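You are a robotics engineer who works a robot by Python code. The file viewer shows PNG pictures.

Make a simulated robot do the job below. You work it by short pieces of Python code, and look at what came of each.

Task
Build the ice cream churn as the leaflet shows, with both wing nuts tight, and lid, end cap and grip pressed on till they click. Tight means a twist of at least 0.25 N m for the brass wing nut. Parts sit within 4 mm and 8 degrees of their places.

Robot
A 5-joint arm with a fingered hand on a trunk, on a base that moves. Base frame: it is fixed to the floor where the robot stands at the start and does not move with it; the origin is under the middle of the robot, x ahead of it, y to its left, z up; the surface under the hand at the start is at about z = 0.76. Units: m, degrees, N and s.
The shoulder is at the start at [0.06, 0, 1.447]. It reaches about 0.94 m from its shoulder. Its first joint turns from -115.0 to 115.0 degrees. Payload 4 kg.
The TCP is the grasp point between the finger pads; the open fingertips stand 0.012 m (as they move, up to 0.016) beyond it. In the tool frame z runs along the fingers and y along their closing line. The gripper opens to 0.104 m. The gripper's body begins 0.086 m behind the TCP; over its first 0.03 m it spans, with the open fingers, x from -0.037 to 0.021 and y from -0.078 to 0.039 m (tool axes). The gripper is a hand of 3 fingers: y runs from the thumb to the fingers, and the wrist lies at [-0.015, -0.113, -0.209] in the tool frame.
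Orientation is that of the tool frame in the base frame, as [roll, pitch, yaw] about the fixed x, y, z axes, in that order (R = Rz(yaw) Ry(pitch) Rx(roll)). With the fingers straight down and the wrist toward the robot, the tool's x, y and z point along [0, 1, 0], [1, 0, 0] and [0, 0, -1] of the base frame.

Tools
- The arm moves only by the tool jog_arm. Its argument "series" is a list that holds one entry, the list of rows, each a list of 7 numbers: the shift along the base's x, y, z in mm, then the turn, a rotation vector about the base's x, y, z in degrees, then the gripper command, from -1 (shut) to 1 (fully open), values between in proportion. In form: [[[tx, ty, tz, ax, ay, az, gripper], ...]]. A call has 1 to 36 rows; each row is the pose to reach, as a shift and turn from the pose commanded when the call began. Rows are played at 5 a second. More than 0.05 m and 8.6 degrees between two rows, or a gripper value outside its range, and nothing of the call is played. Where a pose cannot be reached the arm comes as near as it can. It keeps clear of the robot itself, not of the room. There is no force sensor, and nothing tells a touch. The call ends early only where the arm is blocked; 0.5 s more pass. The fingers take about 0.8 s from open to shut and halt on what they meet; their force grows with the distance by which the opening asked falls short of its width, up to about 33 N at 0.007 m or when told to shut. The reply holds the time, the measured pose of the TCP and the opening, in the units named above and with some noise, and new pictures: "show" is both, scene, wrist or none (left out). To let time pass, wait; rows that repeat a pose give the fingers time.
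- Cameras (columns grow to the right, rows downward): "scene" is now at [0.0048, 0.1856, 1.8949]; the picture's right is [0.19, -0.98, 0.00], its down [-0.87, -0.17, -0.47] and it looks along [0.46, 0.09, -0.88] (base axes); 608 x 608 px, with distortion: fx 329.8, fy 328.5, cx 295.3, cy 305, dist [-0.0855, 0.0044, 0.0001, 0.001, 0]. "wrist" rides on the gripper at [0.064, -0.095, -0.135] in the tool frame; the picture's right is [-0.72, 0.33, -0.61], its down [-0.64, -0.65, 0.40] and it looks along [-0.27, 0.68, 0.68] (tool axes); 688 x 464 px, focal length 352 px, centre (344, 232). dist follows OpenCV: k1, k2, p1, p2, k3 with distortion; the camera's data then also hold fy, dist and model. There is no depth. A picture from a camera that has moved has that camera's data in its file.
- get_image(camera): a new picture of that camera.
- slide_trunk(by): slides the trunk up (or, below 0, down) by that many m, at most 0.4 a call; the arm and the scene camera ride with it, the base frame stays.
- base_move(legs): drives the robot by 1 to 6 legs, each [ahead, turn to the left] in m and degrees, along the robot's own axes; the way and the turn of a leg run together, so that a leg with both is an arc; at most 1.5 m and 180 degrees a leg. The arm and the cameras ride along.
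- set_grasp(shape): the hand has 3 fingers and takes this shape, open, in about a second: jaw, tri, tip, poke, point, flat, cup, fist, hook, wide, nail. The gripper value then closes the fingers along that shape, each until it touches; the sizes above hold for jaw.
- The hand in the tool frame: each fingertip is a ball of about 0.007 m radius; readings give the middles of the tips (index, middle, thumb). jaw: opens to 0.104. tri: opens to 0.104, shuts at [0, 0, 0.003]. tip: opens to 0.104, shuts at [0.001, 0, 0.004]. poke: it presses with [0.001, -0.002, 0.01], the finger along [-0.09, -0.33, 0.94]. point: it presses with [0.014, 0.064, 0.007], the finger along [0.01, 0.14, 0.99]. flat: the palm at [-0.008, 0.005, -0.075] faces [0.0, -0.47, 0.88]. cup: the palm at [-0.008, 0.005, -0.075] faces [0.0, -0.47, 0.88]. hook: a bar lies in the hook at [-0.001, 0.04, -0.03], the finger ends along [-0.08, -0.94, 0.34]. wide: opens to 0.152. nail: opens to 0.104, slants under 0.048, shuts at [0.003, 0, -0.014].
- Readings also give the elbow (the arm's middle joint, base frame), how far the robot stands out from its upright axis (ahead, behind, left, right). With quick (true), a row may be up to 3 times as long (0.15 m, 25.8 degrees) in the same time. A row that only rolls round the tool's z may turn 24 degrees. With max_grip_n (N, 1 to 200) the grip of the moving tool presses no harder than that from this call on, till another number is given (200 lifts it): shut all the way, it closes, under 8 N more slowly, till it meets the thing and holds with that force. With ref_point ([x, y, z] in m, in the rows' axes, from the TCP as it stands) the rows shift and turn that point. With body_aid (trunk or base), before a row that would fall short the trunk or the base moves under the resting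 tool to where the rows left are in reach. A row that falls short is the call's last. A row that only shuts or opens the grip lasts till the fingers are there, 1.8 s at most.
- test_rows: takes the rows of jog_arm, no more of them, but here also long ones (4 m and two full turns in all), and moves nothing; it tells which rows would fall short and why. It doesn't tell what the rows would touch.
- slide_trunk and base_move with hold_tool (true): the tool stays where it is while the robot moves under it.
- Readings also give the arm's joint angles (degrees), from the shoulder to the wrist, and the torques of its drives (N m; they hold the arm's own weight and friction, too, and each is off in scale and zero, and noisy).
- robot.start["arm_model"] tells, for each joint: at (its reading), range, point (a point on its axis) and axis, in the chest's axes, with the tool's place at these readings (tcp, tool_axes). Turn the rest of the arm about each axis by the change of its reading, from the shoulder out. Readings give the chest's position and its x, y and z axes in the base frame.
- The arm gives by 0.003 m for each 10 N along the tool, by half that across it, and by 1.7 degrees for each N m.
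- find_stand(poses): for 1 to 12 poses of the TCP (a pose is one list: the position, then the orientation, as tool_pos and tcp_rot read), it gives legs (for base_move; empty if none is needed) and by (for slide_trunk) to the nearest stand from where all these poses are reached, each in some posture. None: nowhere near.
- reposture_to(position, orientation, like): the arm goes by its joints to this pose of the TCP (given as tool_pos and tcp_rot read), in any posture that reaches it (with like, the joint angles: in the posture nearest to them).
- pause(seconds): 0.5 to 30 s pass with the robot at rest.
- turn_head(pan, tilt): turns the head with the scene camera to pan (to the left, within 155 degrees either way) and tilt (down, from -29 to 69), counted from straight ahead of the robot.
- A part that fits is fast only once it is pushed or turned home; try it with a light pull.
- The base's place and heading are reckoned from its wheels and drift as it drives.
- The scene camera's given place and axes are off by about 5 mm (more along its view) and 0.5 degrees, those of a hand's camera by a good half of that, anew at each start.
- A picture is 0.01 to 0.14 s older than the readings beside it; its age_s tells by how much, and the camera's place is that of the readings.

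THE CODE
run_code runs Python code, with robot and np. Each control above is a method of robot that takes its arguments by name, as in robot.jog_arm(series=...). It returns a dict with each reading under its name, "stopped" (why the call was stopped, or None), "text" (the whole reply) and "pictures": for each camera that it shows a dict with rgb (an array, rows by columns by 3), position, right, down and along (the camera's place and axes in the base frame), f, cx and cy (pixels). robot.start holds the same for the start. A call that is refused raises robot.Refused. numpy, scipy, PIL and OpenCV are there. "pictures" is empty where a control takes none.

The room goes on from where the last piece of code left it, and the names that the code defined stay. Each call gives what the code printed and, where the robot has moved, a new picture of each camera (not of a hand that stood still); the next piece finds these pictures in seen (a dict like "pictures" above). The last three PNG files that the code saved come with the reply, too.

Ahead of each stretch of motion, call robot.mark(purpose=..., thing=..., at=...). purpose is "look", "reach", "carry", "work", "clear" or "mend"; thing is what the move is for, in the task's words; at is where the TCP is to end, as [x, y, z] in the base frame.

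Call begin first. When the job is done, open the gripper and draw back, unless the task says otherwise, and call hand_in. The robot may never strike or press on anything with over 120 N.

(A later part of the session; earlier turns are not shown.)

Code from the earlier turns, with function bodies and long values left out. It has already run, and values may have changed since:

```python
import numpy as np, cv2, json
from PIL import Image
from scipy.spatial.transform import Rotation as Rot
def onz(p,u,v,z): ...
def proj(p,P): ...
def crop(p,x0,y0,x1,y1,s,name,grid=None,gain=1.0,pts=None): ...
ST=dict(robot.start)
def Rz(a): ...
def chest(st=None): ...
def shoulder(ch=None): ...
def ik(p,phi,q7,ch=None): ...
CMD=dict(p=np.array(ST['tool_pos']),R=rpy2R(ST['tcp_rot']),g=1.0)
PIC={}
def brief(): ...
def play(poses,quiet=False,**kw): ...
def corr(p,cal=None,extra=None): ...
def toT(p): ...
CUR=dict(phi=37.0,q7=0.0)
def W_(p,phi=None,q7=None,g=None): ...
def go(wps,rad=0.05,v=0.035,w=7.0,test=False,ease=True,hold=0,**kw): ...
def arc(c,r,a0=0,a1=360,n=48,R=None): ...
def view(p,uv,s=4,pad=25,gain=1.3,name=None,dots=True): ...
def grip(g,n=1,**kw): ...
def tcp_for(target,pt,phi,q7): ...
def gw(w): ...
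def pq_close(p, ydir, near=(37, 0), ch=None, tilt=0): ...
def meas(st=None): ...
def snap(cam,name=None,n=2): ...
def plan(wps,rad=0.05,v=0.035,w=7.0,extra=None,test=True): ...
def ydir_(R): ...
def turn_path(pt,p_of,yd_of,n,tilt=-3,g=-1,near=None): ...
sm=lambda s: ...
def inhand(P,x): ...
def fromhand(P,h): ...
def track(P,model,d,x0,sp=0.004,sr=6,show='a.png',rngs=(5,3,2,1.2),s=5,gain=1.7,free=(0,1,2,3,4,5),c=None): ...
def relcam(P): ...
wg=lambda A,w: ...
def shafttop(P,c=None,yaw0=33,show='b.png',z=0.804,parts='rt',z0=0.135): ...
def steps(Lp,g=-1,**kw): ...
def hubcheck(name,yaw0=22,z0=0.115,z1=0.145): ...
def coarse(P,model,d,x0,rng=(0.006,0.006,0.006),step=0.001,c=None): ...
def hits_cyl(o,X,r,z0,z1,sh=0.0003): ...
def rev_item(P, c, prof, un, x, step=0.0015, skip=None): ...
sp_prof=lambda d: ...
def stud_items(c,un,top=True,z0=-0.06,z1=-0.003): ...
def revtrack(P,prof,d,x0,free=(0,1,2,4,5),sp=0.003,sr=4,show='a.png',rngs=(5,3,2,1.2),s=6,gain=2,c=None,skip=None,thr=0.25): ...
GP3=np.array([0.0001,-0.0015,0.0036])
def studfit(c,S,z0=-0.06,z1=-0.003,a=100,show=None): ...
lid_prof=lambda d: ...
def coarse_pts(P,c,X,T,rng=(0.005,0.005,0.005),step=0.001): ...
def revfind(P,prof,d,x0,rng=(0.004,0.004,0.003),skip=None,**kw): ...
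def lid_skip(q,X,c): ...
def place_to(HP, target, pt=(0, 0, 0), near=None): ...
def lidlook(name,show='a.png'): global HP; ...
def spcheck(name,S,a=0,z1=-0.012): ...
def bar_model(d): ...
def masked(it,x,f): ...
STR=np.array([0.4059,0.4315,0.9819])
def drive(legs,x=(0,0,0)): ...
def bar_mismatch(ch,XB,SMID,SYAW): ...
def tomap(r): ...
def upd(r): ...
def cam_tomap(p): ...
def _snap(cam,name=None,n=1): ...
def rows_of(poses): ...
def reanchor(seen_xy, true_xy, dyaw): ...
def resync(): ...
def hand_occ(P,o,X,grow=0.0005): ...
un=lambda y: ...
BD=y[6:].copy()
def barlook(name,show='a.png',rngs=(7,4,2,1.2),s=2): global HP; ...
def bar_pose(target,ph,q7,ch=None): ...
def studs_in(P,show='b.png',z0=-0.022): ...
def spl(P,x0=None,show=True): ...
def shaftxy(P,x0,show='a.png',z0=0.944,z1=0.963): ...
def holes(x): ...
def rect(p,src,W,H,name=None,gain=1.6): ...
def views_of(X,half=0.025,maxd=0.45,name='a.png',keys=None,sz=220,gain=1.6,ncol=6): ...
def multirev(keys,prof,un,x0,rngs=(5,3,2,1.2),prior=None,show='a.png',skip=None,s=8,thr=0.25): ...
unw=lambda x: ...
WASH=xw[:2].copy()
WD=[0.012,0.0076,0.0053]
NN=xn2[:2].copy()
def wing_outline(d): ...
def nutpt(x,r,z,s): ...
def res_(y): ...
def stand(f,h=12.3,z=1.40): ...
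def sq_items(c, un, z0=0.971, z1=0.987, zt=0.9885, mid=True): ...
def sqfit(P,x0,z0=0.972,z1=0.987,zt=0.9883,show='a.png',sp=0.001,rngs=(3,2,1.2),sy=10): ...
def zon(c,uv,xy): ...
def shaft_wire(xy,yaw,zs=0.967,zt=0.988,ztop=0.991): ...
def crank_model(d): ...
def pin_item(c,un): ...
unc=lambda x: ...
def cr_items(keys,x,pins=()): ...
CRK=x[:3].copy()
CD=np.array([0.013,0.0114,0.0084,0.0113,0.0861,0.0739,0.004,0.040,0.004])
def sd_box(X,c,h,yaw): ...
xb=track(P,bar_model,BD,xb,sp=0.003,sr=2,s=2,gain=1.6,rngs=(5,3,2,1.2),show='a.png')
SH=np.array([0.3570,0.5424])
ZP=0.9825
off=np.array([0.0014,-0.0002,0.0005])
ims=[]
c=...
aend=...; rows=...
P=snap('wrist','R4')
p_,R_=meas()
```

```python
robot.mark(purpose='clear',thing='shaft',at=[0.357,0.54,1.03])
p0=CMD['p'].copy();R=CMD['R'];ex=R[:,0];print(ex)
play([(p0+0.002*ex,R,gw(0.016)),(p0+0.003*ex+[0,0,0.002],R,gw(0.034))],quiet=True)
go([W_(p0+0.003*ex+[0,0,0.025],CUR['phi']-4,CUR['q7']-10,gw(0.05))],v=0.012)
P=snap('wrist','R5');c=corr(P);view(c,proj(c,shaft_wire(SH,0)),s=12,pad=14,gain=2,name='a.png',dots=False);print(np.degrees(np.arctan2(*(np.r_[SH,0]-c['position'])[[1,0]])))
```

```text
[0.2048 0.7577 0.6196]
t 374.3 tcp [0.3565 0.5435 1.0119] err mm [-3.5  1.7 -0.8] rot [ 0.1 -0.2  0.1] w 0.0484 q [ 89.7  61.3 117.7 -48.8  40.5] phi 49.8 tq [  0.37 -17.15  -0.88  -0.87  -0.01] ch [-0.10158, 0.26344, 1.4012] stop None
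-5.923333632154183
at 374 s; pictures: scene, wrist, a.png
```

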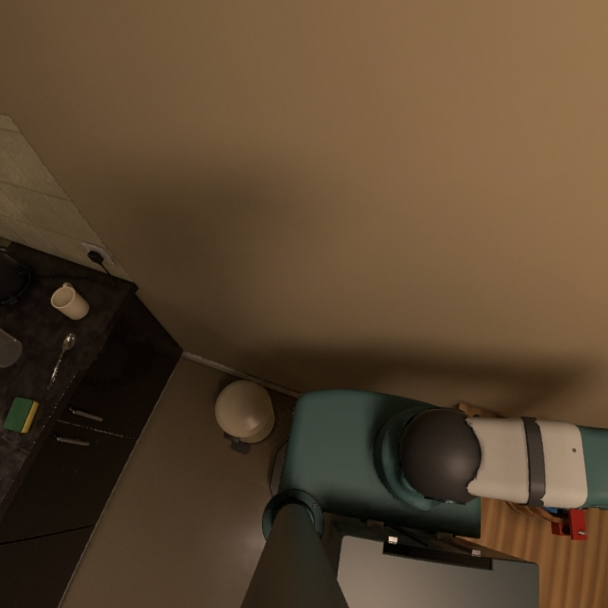

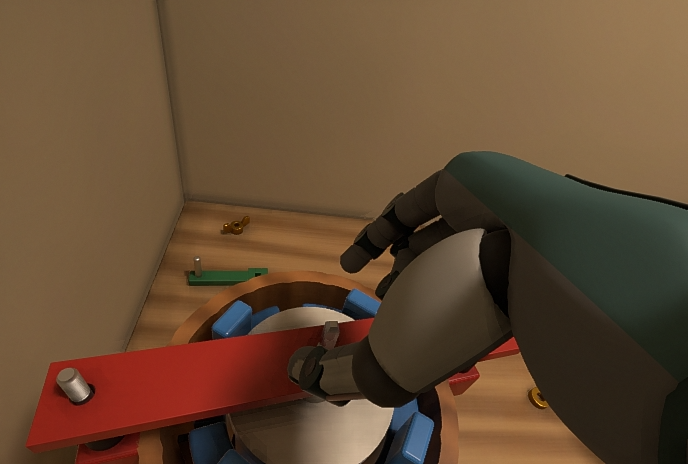

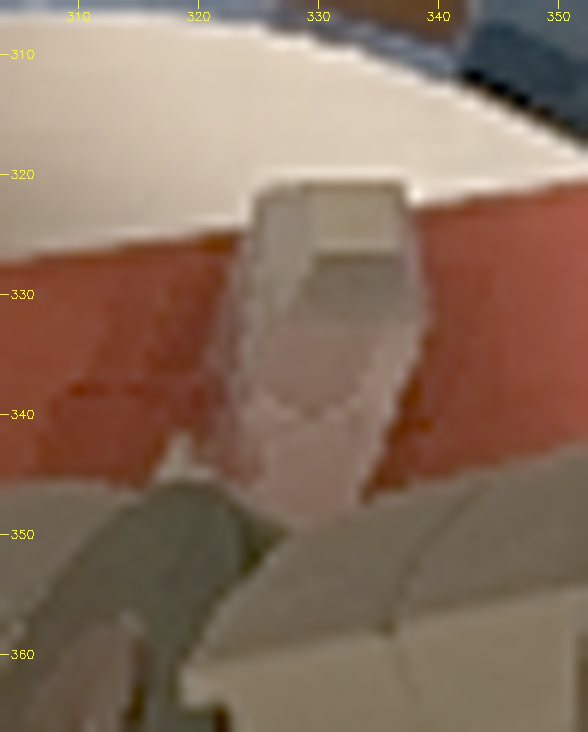

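```python
c=corr(PIC['R5'])
for z in(0.994,):
    C=np.array([onz(c,*q,z) for q in((329.5,326.7),(337.5,326.5),(337.3,320.9),(329.5,321.1))]);print(C.mean(0),[round(np.degrees(np.arctan2(*(C[i]-C[(i+1)%4])[[1,0]]))%90,1) for i in range(4)],[round(np.linalg.norm(C[i]-C[(i+1)%4]),4) for i in range(4)])
P=PIC['R4'];c=corr(P);ft=np.array(P['st']['fingertips'])@P['tR'].T+P['tp'];print(ft)
pts=np.vstack([shaft_wire(SH,15,0.970,0.9908,0.994),arc(np.r_[0.3564,0.5414,0.9614],0.0058,n=30)[0],ft[[0,2]]])
a=crop(P,300,275,370,355,12,None,gain=2.2,pts=proj(c,pts));b=crop(P,300,275,370,355,12,None,gain=2.2);Image.fromarray(np.hstack([a,b])).save('a.png')
for k in('R4','R5'):
    x=track(PIC[k],bar_model,BD,xb,sp=0.003,sr=2,s=2,gain=1.6,rngs=(5,3,2,1.2),show='b.png');print(k,x)
```

```text
[0.3557 0.5423 0.994 ] [np.float64(17.3), np.float64(11.3), np.float64(17.6), np.float64(10.4)] [np.float64(0.0043), np.float64(0.0034), np.float64(0.0042), np.float64(0.0034)]
[[0.364  0.5432 0.9848]
 [0.3415 0.5011 1.0248]
 [0.3542 0.5462 0.9844]]
fit [  0.3556   0.5398   0.9632 -65.8328  -0.005   -0.0015] sd [0.0002 0.0003 0.0005 0.1419 0.0044 0.0048] med px 0.08 n 152
fit [  0.3556   0.5398   0.9632 -65.8234  -0.0046  -0.0014] sd [0.0002 0.0003 0.0005 0.1418 0.0045 0.0048] med px 0.08 n 151
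R4 [  0.3556   0.5398   0.9632 -65.8234  -0.0046  -0.0014]
fit [  0.356    0.5408   0.9626 -65.4896  -0.0049   0.0106] sd [0.0002 0.0002 0.0004 0.094  0.0041 0.0042] med px 0.10 n 210
fit [  0.356    0.5408   0.9626 -65.4916  -0.0048   0.0105] sd [0.0002 0.0002 0.0004 0.0942 0.0041 0.0042] med px 0.10 n 206
R5 [  0.356    0.5408   0.9626 -65.4916  -0.0048   0.0105]
at 374 s; pictures: a.png, b.png
```

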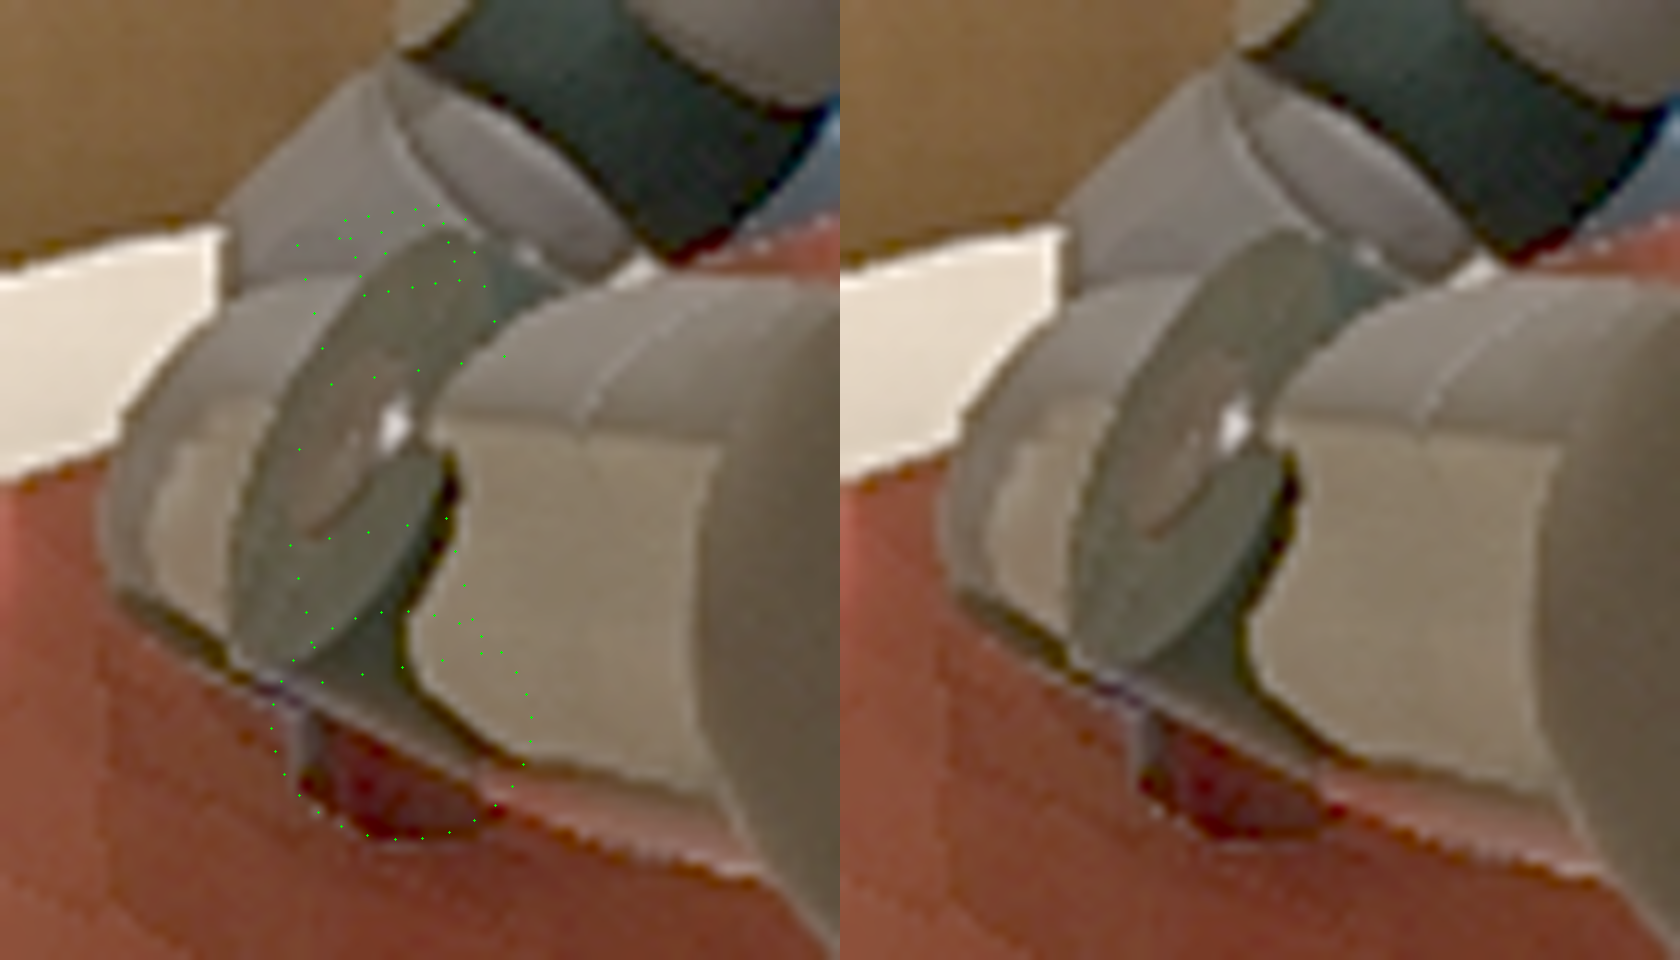

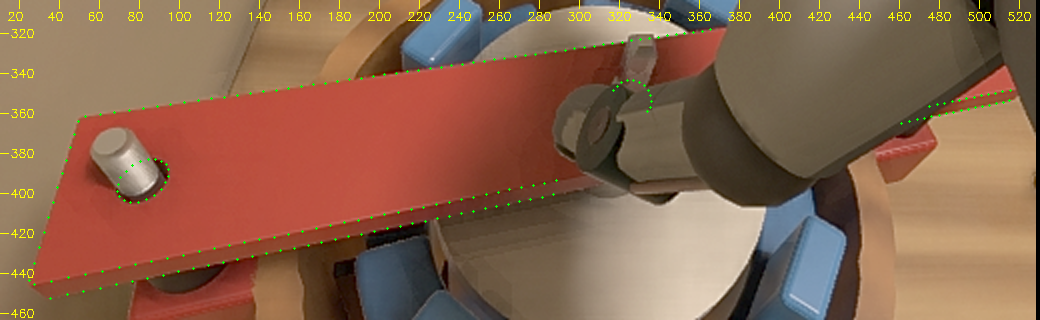

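```python
views_of([0.358,0.542,0.965],half=0.032,maxd=0.24,name='a.png',sz=330,ncol=5,gain=1.8,keys=['H11','H11b','H12','I4','I5','I6','I7','J3','J4','K4','K5','K6','N12','N13','O4','O7','Q8','Q13','R1','R2'])
```

```text
['H11', 'H11b', 'H12', 'I4', 'I5', 'I6', 'I7', 'J3', 'J4', 'K4', 'K5', 'K6', 'N12', 'Q8', 'Q13', 'R1', 'R2']
at 374 s; pictures: a.png
```

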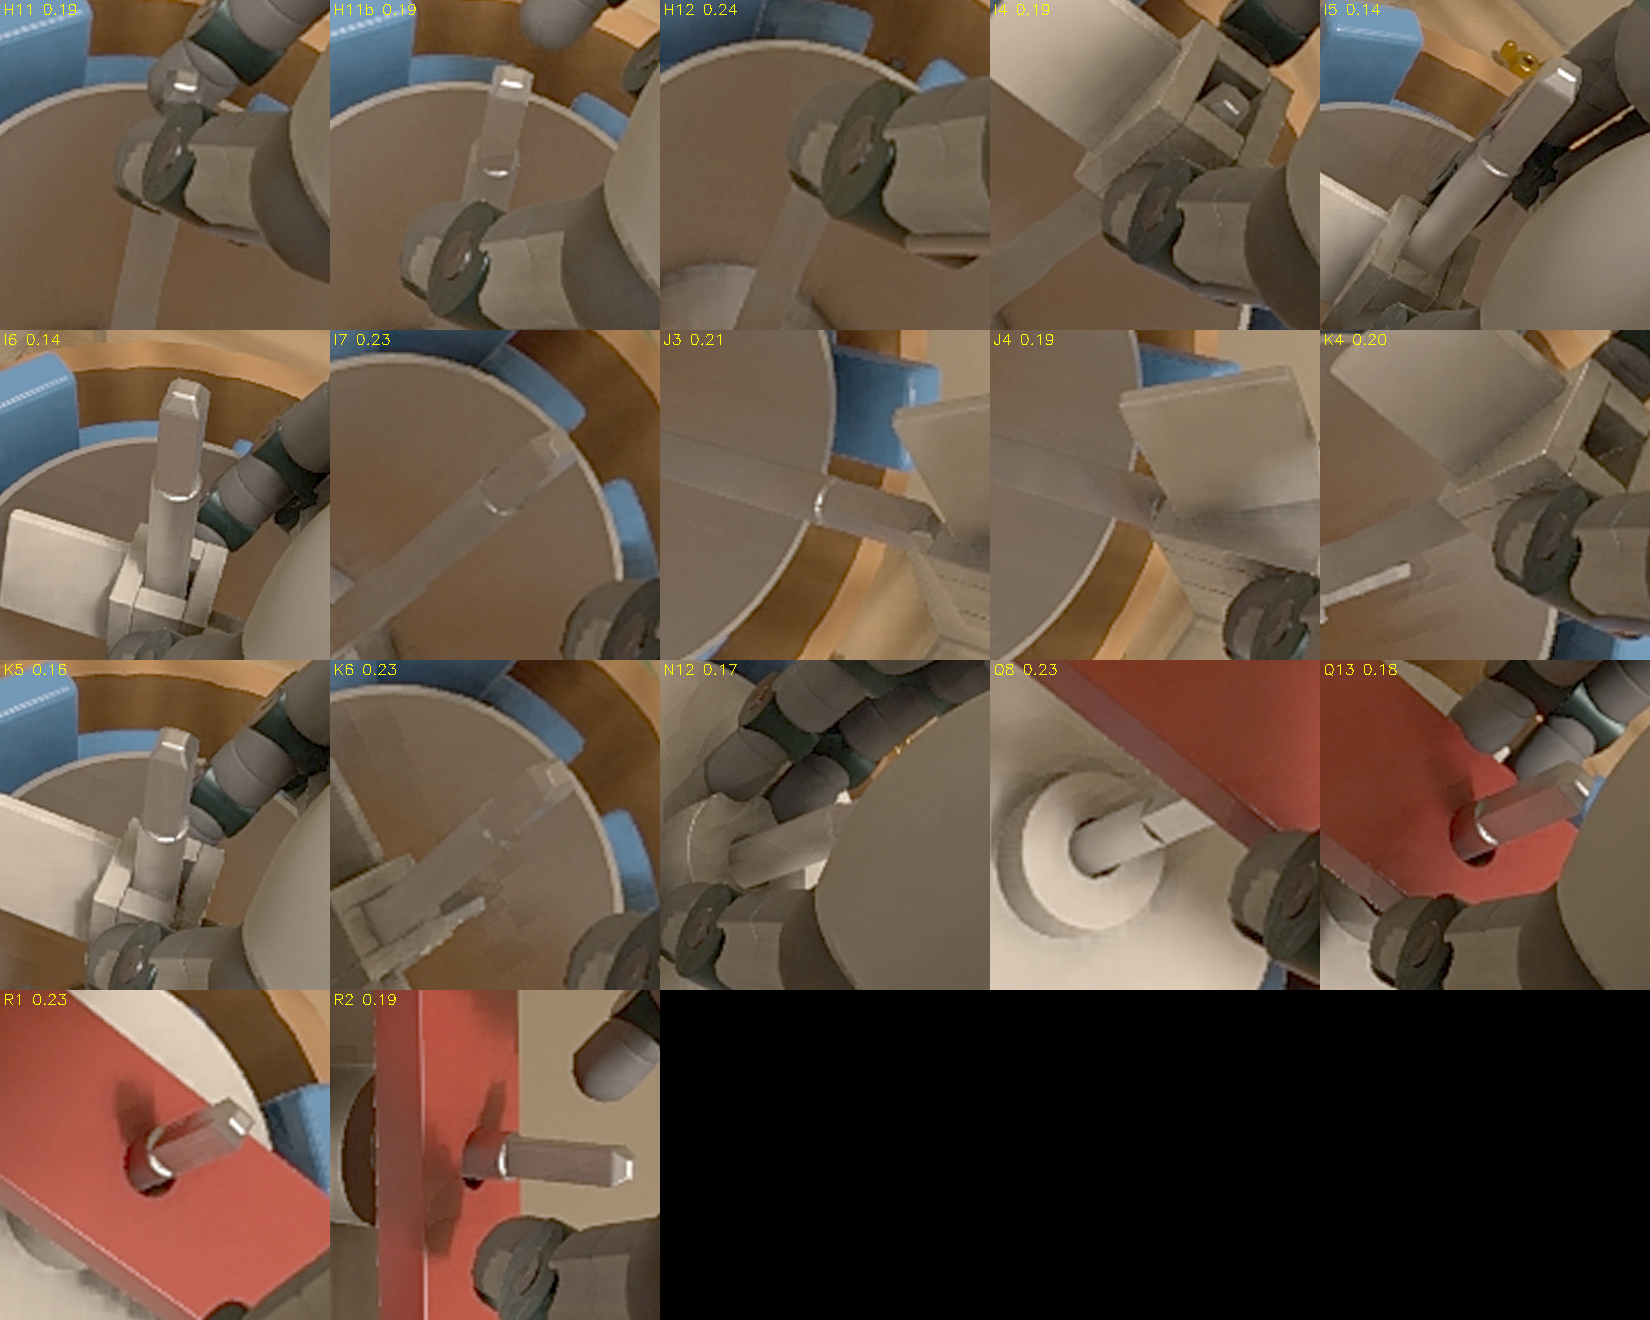

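```python
def wire_views(keys,xy,yaw,hs,name='a.png'):
    ims=[]
    for k in keys:
        p=PIC[k];c=corr(p);X=shaft_wire(xy,yaw,*hs);uv=proj(c,X);u,v=uv.mean(0)
        d=np.linalg.norm(c['position']-X.mean(0));r=int(0.022*352/d);x0,y0=max(0,int(u-r)),max(0,int(v-r));s=max(1,int(500/(2*r)))
        im=crop(p,x0,y0,x0+2*r,y0+2*r,s,None,gain=1.9,pts=uv);im=np.pad(im,((0,500-im.shape[0]),(0,500-im.shape[1]),(0,0)));cv2.putText(im,'%s el %.0f'%(k,np.degrees(np.arcsin((c['position'][2]-0.98)/d))),(3,14),0,0.5,(255,255,0),1);ims.append(im)
    while len(ims)%3: ims.append(ims[0]*0)
    Image.fromarray(np.vstack([np.hstack(ims[i:i+3]) for i in range(0,len(ims),3)])).save(name)
wire_views(['I5','I6','J3','K5','O4','R2'],[0.3576,0.5418],20,(0.970,0.9908,0.994))
for k in('R2','R3'):
    x=track(PIC[k],bar_model,BD,xb,sp=0.003,sr=2,s=2,gain=1.6,rngs=(5,3,2,1.2),show=None);print(k,x)
```

```text
fit [  0.3558   0.5405   0.9621 -66.2142  -0.0039  -0.0007] sd [0.0004 0.0002 0.0002 0.2088 0.0024 0.0016] med px 0.16 n 263
fit [  0.3558   0.5405   0.9621 -66.2176  -0.0039  -0.0007] sd [0.0004 0.0002 0.0002 0.2095 0.0024 0.0016] med px 0.16 n 262
R2 [  0.3558   0.5405   0.9621 -66.2176  -0.0039  -0.0007]
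fit [  0.3557   0.5403   0.9628 -66.0585  -0.0048   0.0036] sd [0.0003 0.0002 0.0002 0.2019 0.0023 0.0016] med px 0.17 n 267
fit [  0.3557   0.5403   0.9628 -66.0628  -0.0048   0.0036] sd [0.0003 0.0002 0.0002 0.2025 0.0023 0.0017] med px 0.17 n 266
R3 [  0.3557   0.5403   0.9628 -66.0628  -0.0048   0.0036]
at 374 s; pictures: a.png
```

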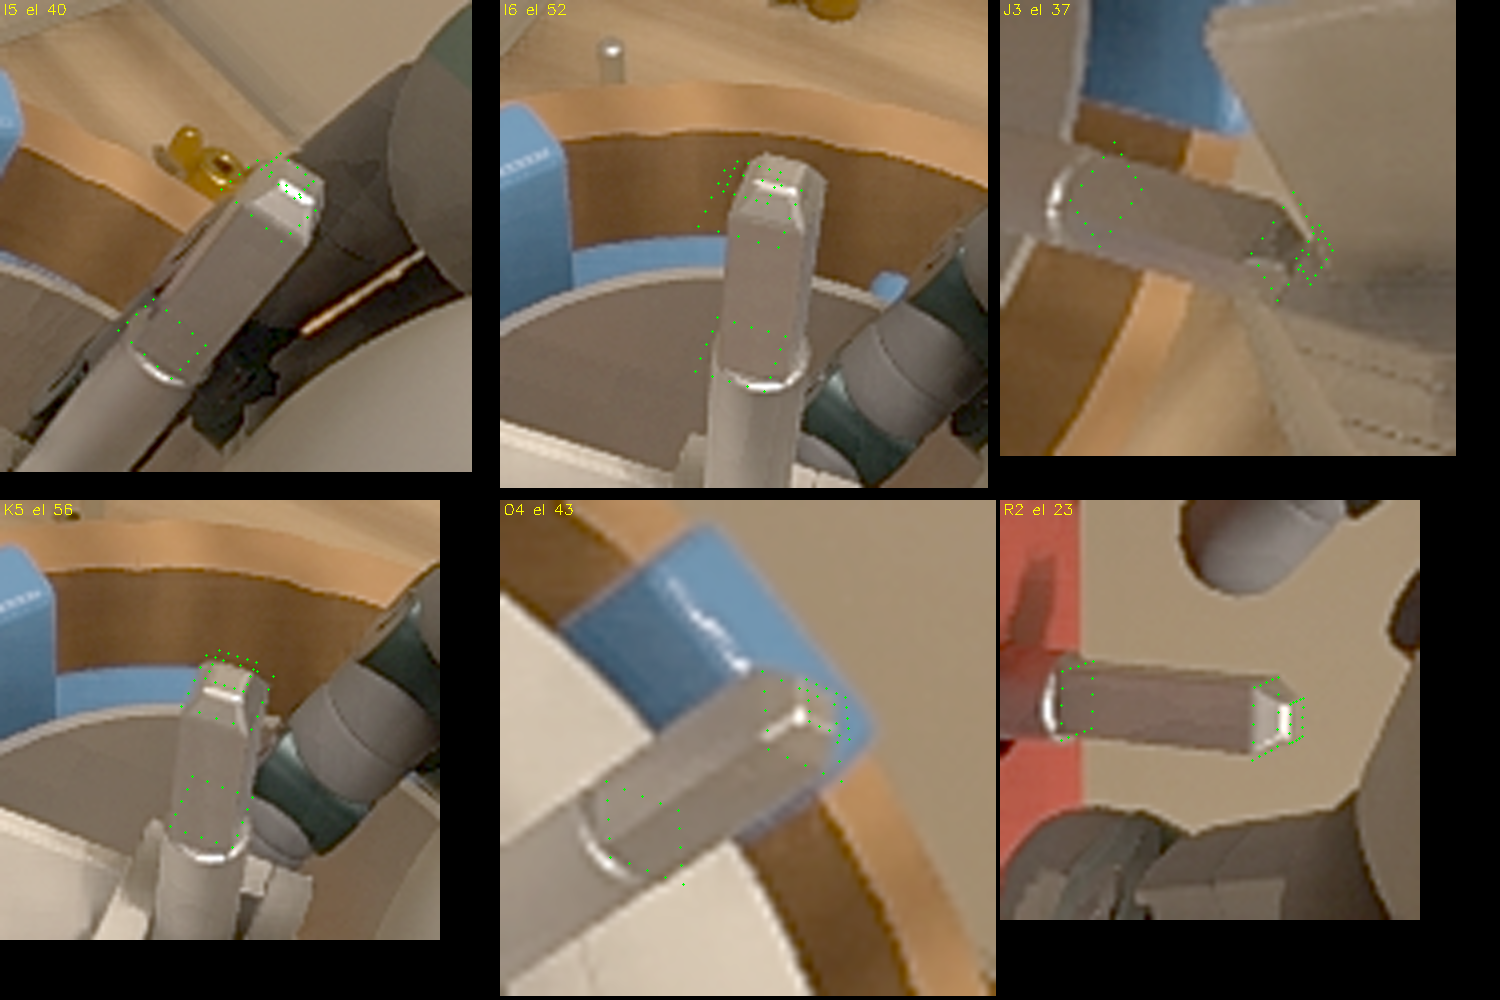

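```python
ZS=(0.9693,0.990,0.9933)
robot.mark(purpose='reach',thing='brass washer',at=[*WASH,0.771])
wps=[W_(CMD['p']+[0.004,-0.008,0.05],38,25,gw(0.05)),W_([0.43,0.385,1.07],0,0,gw(0.05))]
plan(wps,rad=0.04);print(ik([0.43,0.385,1.07],0,0),ik([0.43,0.385,1.07],0,0,stand(0.08)))
go(wps,rad=0.04)
r=robot.base_move(legs=[[0,-96.8],[0.08,0]],hold_tool=True);print(r['text'][:700]);upd(r);brief();print(chest())
r=robot.turn_head(pan=10,tilt=62);upd(r)
```

```text
{'shaft': (24, 0, 8), 'bar': (45, 0, 8)}
10 rows; every row is in reach
[105.7665  61.3928  73.8441  44.763    0.    ] [  1.3588  44.5331 111.9529  23.514    0.    ]
t 377.4 tcp [0.4271 0.3845 1.0708] err mm [-2.9 -0.5  0.8] rot [ 0.  -0.4 -0.2] w 0.0487 q [105.8  60.4  75.6  43.6   0.2] phi 0.4 tq [  0.32 -20.9   -4.15  -0.2   -0.07] ch [-0.10147, 0.26324, 1.4012] stop None
clock: 393.4
tool_pos: [0.4361, 0.3928, 1.0707]
tcp_rot: [-143.4, 0.0, 95.4]
width: 0.0487
shape: tip
fingertips: [[-0.0007, 0.0322, 0.0035], [-0.0096, -0.0041, -0.0466], [-0.0004, -0.0336, 0.003]]
joint angles: [3.8, 43.8, 0.0, 113.4, 0.0, 22.4, 5.0]
joint torques: [0.51, -15.44, 0.09, -2.31, 0.08, -0.22, -0.03]
elbow: [0.3025, 0.3505, 1.6181]
trunk travel left (down, up): [-0.913, 0.077]
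robot x, y, heading: [-0.0142, 0.2883, 14.3]
stands out: [0.546, 0.286, 0.326, 0.326]
chest position: [-0.0143, 0.287, 1.4006]
chest axes: [[0.9694, 0.2456, 0.0003], [-0.2456, 0.9694, -0.0001], [-0.0003, 0.0, 1.0]]
head pan, tilt: [10.8, 62.1]
t 393.4 tcp [0.4221 0.4083 1.0712] err mm [-7.9 23.3  1.2] rot [ 0.  -0.4  2.4] w 0.0487 q [  3.8  43.8 113.4  22.4   5. ] phi 0.4 tq [  0.51 -15.44  -2.31  -0.22  -0.03] ch [-0.02387, 0.28552, 1.4006] stop None
(array([-0.0239,  0.2855,  1.4006]), np.float64(16.40630151605225))
at 394 s; pictures: scene, wrist
```

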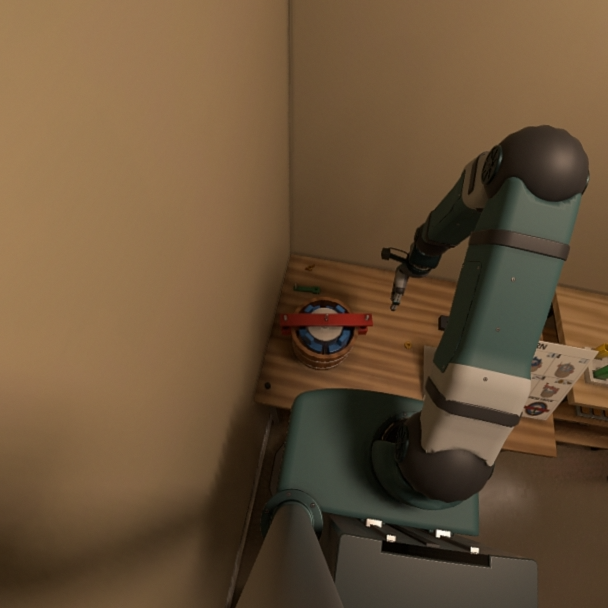

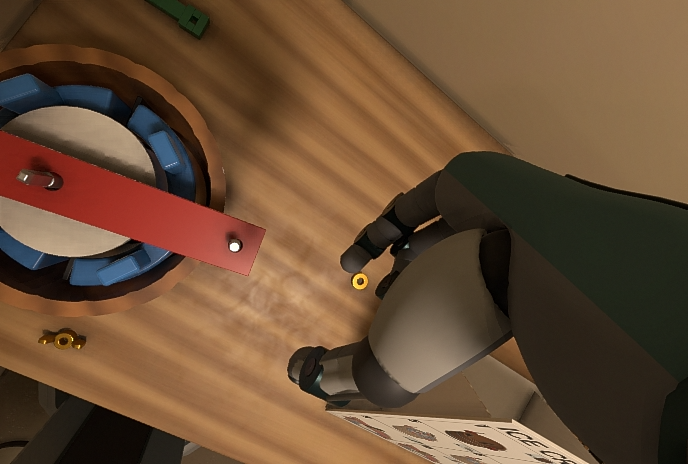

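```python
resync();P=snap('wrist','T1');c=corr(P)
a=onz(c,360,281.5,0.7676);b=onz(c,64.5,340,0.772);d=onz(c,192,20.5,0.7714);e=onz(c,235,246,0.9819);print(a,b,d,e)
xa=revfind(P,sp_prof,WD,a,rng=(0.002,0.002,0.0),free=(0,1),show='a.png',s=10);ND=[0.0095,0.012,0.0042];xb_=revfind(P,sp_prof,ND,b,rng=(0.002,0.002,0),free=(0,1),show='b.png',s=10)
xc=track(P,crank_model,CD,[d[0],d[1],0.76,108+2.2,0,0],free=(0,1,3),show='c.png',s=6)
def rigid2(S,T):
    S=np.array(S)[:,:2];T=np.array(T)[:,:2];s=S-S.mean(0);t=T-T.mean(0);a=np.degrees(np.arctan2((s[:,0]*t[:,1]-s[:,1]*t[:,0]).sum(),(s*t).sum()));print('yaw',a,'shift',T.mean(0)-S.mean(0),'res mm',np.round((s@Rz(a)[:2,:2].T-t)*1e3,1).tolist());return S.mean(0),T.mean(0),a
A=rigid2([xa[:2],xb_[:2],xc[:2],e[:2]],[WASH,NN,CRK[:2],STR[:2]])
```

```text
t 394.4 tcp [0.4221 0.4083 1.0706] err mm [0. 0. 0.] rot [-0.  0. -0.] w 0.0487 q [  3.8  43.9 113.4  22.4   5. ] phi 0.3 tq [  0.47 -16.39  -2.33  -0.19   0.01] ch [-0.02357, 0.28554, 1.4006] stop None
[0.4737 0.2845 0.7676] [0.1771 0.4852 0.772 ] [0.5272 0.6688 0.7714] [0.3984 0.4552 0.9819]
fit [0.4741 0.2852] sd [0.0002 0.0001] med px 0.26 n 101
fit [0.4741 0.2852] sd [0.0002 0.0001] med px 0.26 n 102
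fit [0.1753 0.4853] sd [0.0001 0.0001] med px 0.16 n 92
fit [0.1753 0.4853] sd [0.0001 0.0001] med px 0.16 n 92
fit [  0.5292   0.6689 110.8669] sd [0.0001 0.0001 0.214 ] med px 0.08 n 145
fit [  0.5292   0.6688 110.8668] sd [0.0001 0.0001 0.214 ] med px 0.09 n 145
yaw -2.5409141940058917 shift [ 0.0088 -0.0235] res mm [[-1.2, 0.9], [-0.3, -1.3], [1.0, 0.4], [0.5, 0.0]]
at 394 s; pictures: a.png, b.png, c.png
```

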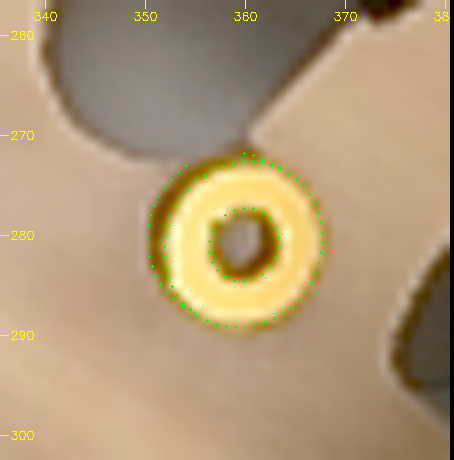

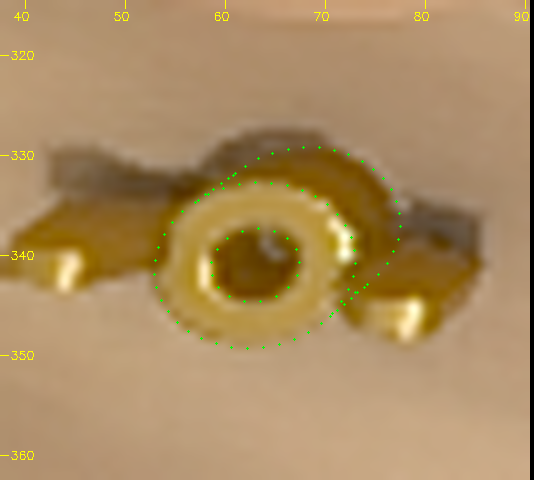

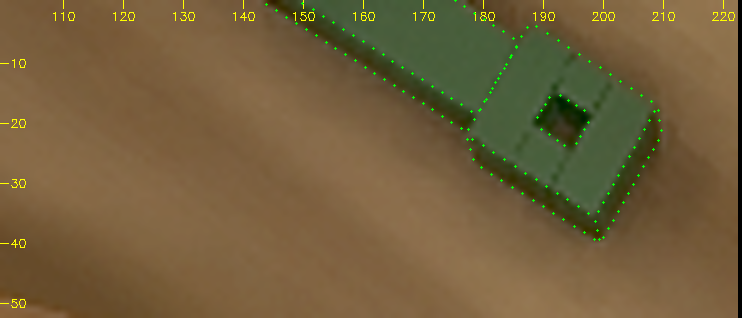

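```python
reanchor(*A);print(chest(),toT(chest()[0]));resync()
PHI=pq_close([*WASH,0.771],np.degrees(np.arctan2(*(np.r_[WASH,0]-shoulder())[[1,0]]))-1.8,tilt=-3);print(PHI)
ph,q7=PHI[0],0
pw=tcp_for([*WASH,0.7685],GP3,ph,q7)
robot.mark(purpose='reach',thing='brass washer',at=pw.tolist())
wps=[W_([0.474,0.30,1.0],25,0,gw(0.042)),W_(pw+[0,0.004,0.10],ph,q7,gw(0.04)),W_(pw+[0,0,0.022])]
plan(wps,rad=0.05)
```

```text
(array([-0.0227,  0.2807,  1.4006]), np.float64(13.859833242262884)) [0.0376 0.2791 1.4006]
t 394.4 tcp [0.4279 0.3836 1.0706] err mm [0. 0. 0.] rot [-0.  0. -0.] w 0.0487 q [  3.8  43.9 113.4  22.4   5. ] phi 0.3 tq [  0.47 -16.39  -2.33  -0.19   0.01] ch [-0.0227, 0.28071, 1.4006] stop None
[39.9974 -0.1815]
{'table': (22, 10, 8), 'leaflet': (25, 9, 18), 'bar': (50, 9, 23)}
11 rows; every row is in reach
at 394 s; pictures: scene, wrist
```

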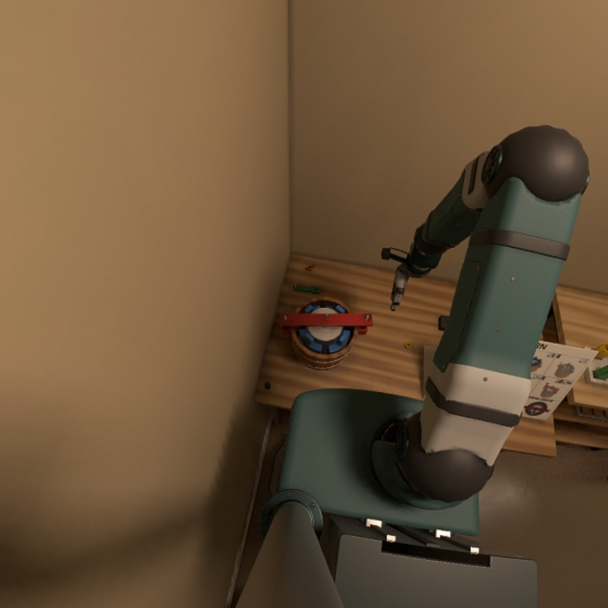

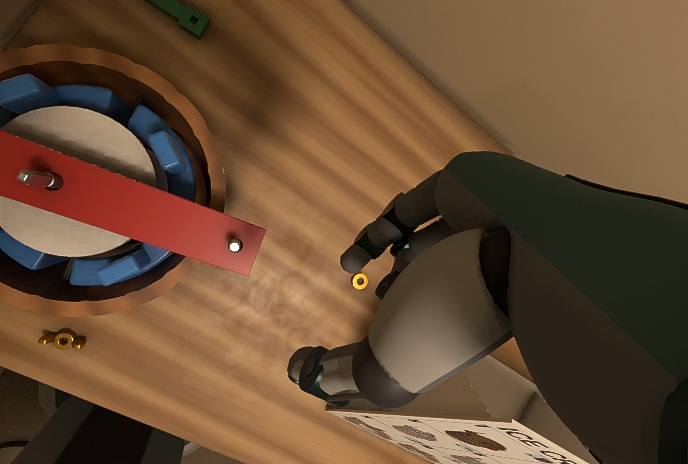

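```python
go(wps,rad=0.05)
P=snap('wrist','T2');xw=revfind(P,sp_prof,WD,[*WASH,0.7676],rng=(0.004,0.004,0.002),free=(0,1,2),show='a.png',s=8);xw2=revtrack(P,sp_prof,WD,[*xw[:2],0.7676],free=(0,1),show=None);print(xw,xw2,ST['fingertips'])
```

```text
t 396.9 tcp [0.4765 0.2568 0.7945] err mm [-0.4 -0.3  0.3] rot [-0.1  0.3  0. ] w 0.04 q [ 20.8  91.5  97.8 -49.1  -0.1] phi 39.8 tq [  0.47 -17.39   1.04  -0.88   0.02] ch [-0.0226, 0.28061, 1.4006] stop None
fit [0.474  0.2581 0.7682] sd [0.0003 0.0003 0.0005] med px 0.10 n 91
fit [0.474  0.2581 0.7682] sd [0.0003 0.0003 0.0005] med px 0.10 n 91
fit [0.4743 0.2579] sd [0.0001 0.0001] med px 0.10 n 90
fit [0.4743 0.2579] sd [0.0001 0.0001] med px 0.10 n 91
[0.474  0.2581 0.7682 0.     0.     0.    ] [0.4743 0.2579 0.7676 0.     0.     0.    ] [[0.0001, 0.0278, 0.004], [-0.0096, -0.0041, -0.0466], [-0.0002, -0.028, 0.0029]]
at 397 s; pictures: scene, wrist, a.png
```

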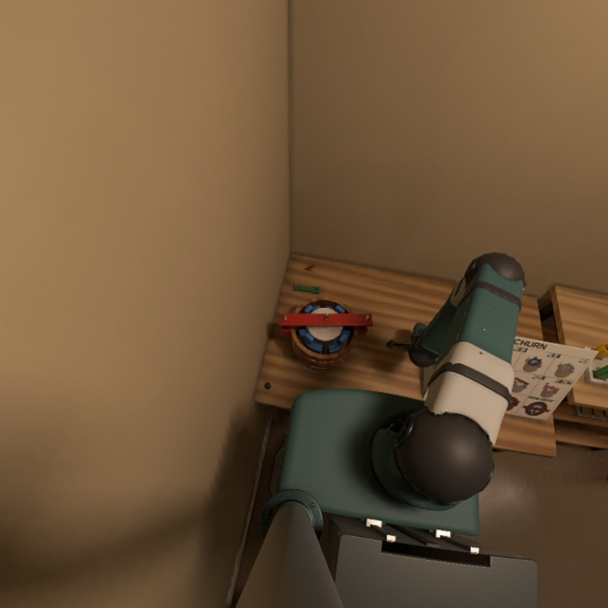

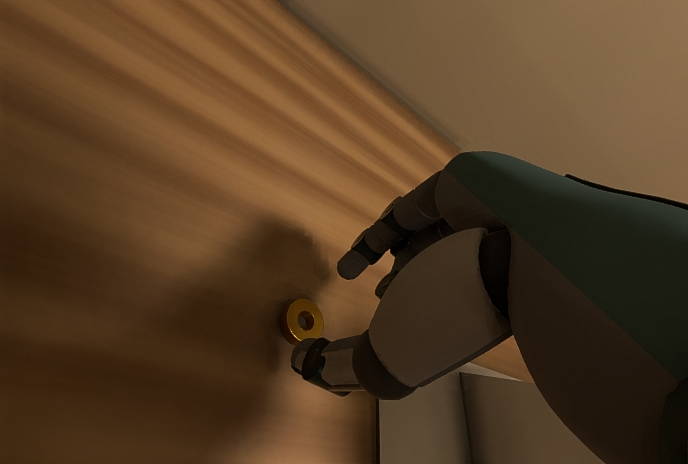

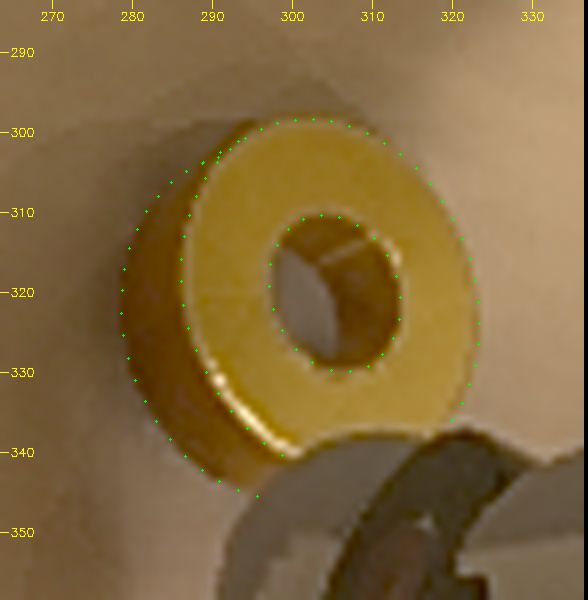

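```python
WASH=np.array([0.4742,0.2580]);pw=tcp_for([*WASH,0.7686],GP3,ph,q7)+[0.0003,0.0002,0]
steps([pw+[0,0,z] for z in(0.014,0.007,0.003,0.001,0)],g=gw(0.036))
P=snap('wrist','T3');xw=revtrack(P,sp_prof,WD,[*WASH,0.7676],free=(0,1,2),show='a.png',s=8);h=inhand(P,xw);print(xw,h[0],ST['fingertips'])
```

```text
t 398.4 tcp [0.4748 0.2583 0.7733] err mm [-1.   0.3  1. ] rot [ 0.   0.3 -0.1] w 0.0359 q [ 20.7  95.1  93.8 -48.7   0. ] phi 39.8 tq [ -0.1  -16.11   1.19  -0.49   0.  ] ch [-0.0227, 0.28061, 1.4006] stop None
fit [0.474  0.2572 0.7673] sd [0.0003 0.0003 0.0005] med px 0.16 n 103
fit [0.474  0.2572 0.7673] sd [0.0003 0.0003 0.0005] med px 0.16 n 103
[0.474  0.2572 0.7673 0.     0.     0.    ] [-0.0012 -0.001   0.006 ] [[0.0002, 0.0247, 0.0041], [-0.0096, -0.0041, -0.0466], [-0.0006, -0.025, 0.0034]]
at 398 s; pictures: scene, wrist, a.png
```

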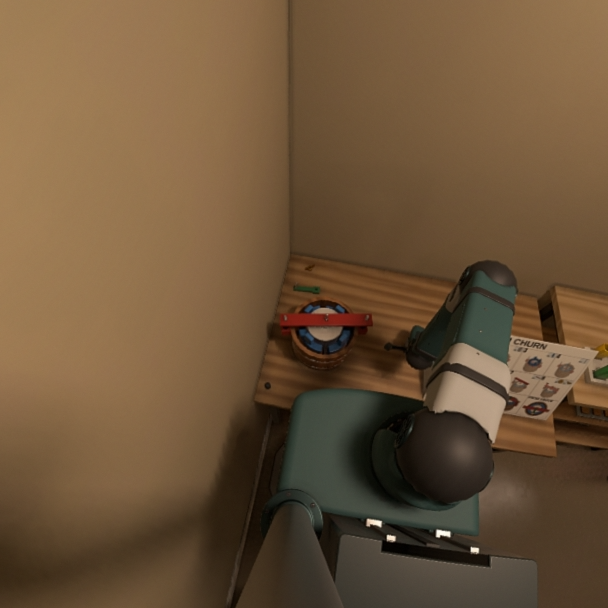

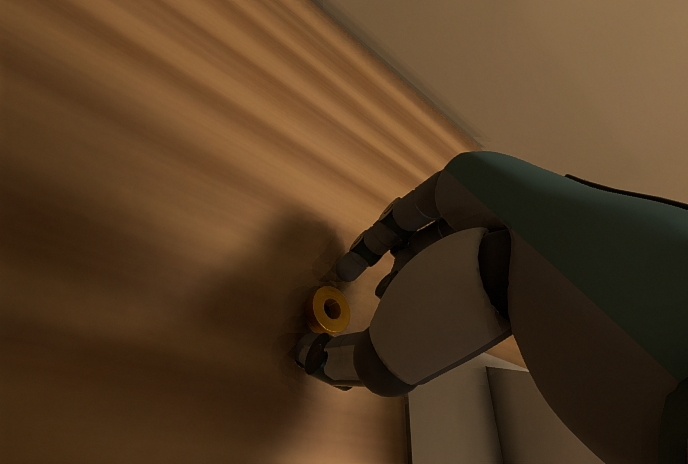

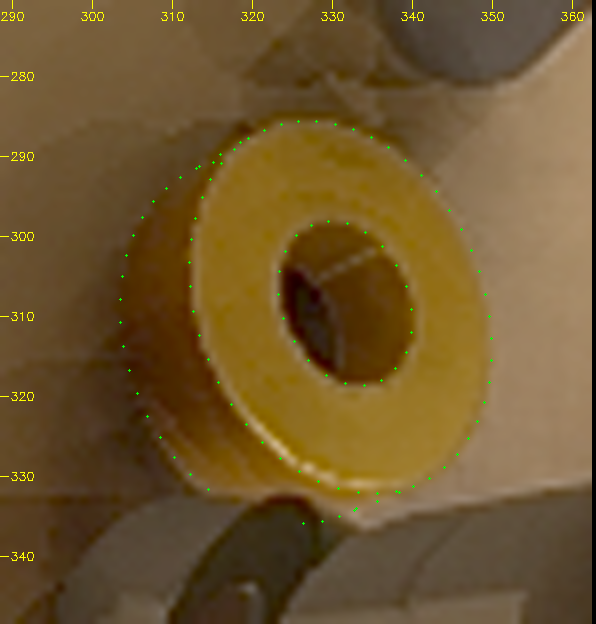

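```python
pw=CMD['p']+[0.0003,-0.0009,-0.0017]
steps([pw,pw],g=gw(0.031));print(ST['fingertips'])
grip(-1,max_grip_n=5)
P=snap('wrist','T4');xw=revtrack(P,sp_prof,WD,[*WASH,0.7676],show='a.png',s=8);h=inhand(P,xw);print(xw,h[0],ST['fingertips'])
```

```text
t 399.3 tcp [0.4756 0.2584 0.7726] err mm [-0.5  1.4  2. ] rot [0.  0.3 0. ] w 0.0289 q [ 20.7  95.2  93.5 -48.4   0. ] phi 39.7 tq [  0.15 -15.06   0.87  -0.31  -0.03] ch [-0.0232, 0.28071, 1.4006] stop None
[[0.0002, 0.02, 0.0043], [-0.0092, -0.0037, -0.0502], [0.0003, -0.0209, 0.0018]]
t 400.4 tcp [0.4748 0.2577 0.7734] err mm [-1.3  0.6  2.8] rot [ 0.   0.4 -0. ] w 0.018 q [ 20.7  95.1  93.7 -48.3   0. ] phi 39.5 tq [  0.14 -14.89  -0.22  -0.61  -0.02] ch [-0.0233, 0.28061, 1.4006] stop None
fit [0.4706 0.259  0.7695 0.0081 0.0289] sd [0.0006 0.0005 0.0009 0.0111 0.0164] med px 0.11 n 79
fit [ 0.4711  0.2586  0.7688 -0.0015  0.0359] sd [0.0006 0.0005 0.0009 0.0113 0.0164] med px 0.16 n 82
[ 0.4711  0.2586  0.7688  0.     -0.0015  0.0359] [ 0.     -0.0035  0.0043] [[0.0013, 0.014, 0.0041], [-0.0081, -0.0036, -0.0508], [-0.0004, -0.0185, 0.0028]]
at 400 s; pictures: scene, wrist, a.png
```

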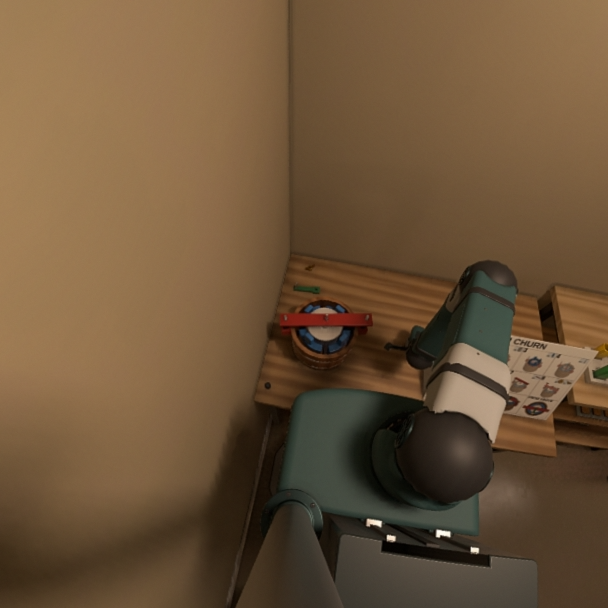

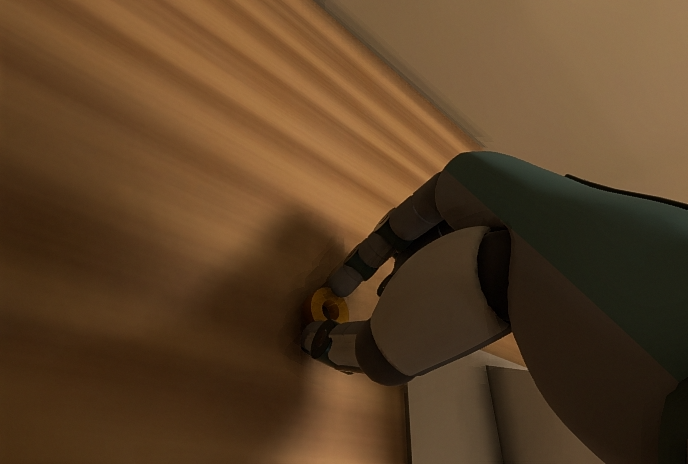

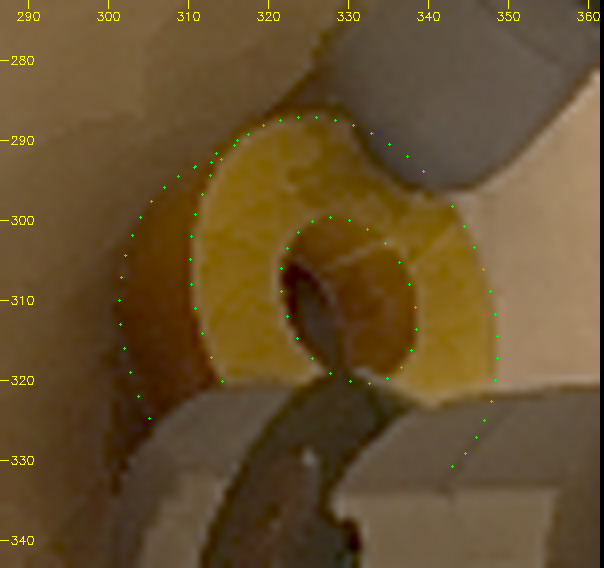

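```python
robot.mark(purpose='carry',thing='brass washer',at=[0.357,0.542,0.97])
p0=CMD['p'].copy();steps([p0+[0,0,z] for z in(0.004,0.010,0.018,0.028)])
P=snap('wrist','T5');xw=revtrack(P,sp_prof,WD,fromhand(P,(np.array([0.0,-0.0023,0.005]),h[1])),sp=0.002,sr=8,show='a.png',s=8);h=inhand(P,xw);print(xw,np.degrees(xw[4:6]),h[0],ST['fingertips'])
```

```text
t 401.6 tcp [0.4769 0.2575 0.8003] err mm [0.9 0.4 1.8] rot [-0.   0.1  0. ] w 0.0153 q [ 20.8  90.6  98.7 -49.3  -0.1] phi 40.0 tq [ -0.09 -17.39   0.74  -0.74   0.01] ch [-0.0227, 0.28061, 1.4006] stop None
fit [ 0.4782  0.2577  0.7933 -0.0294  0.2967] sd [0.0008 0.0005 0.001  0.0118 0.0173] med px 0.13 n 64
fit [ 0.479   0.2573  0.7924 -0.0445  0.3103] sd [0.0007 0.0005 0.0009 0.0105 0.0138] med px 0.13 n 71
[ 0.479   0.2573  0.7924  0.0276 -0.0445  0.3103] [-2.5498 17.7764] [0.0001 0.0017 0.0079] [[0.0012, 0.0122, 0.0046], [-0.0076, -0.0028, -0.057], [0.0008, -0.0145, 0.0026]]
at 402 s; pictures: scene, wrist, a.png
```

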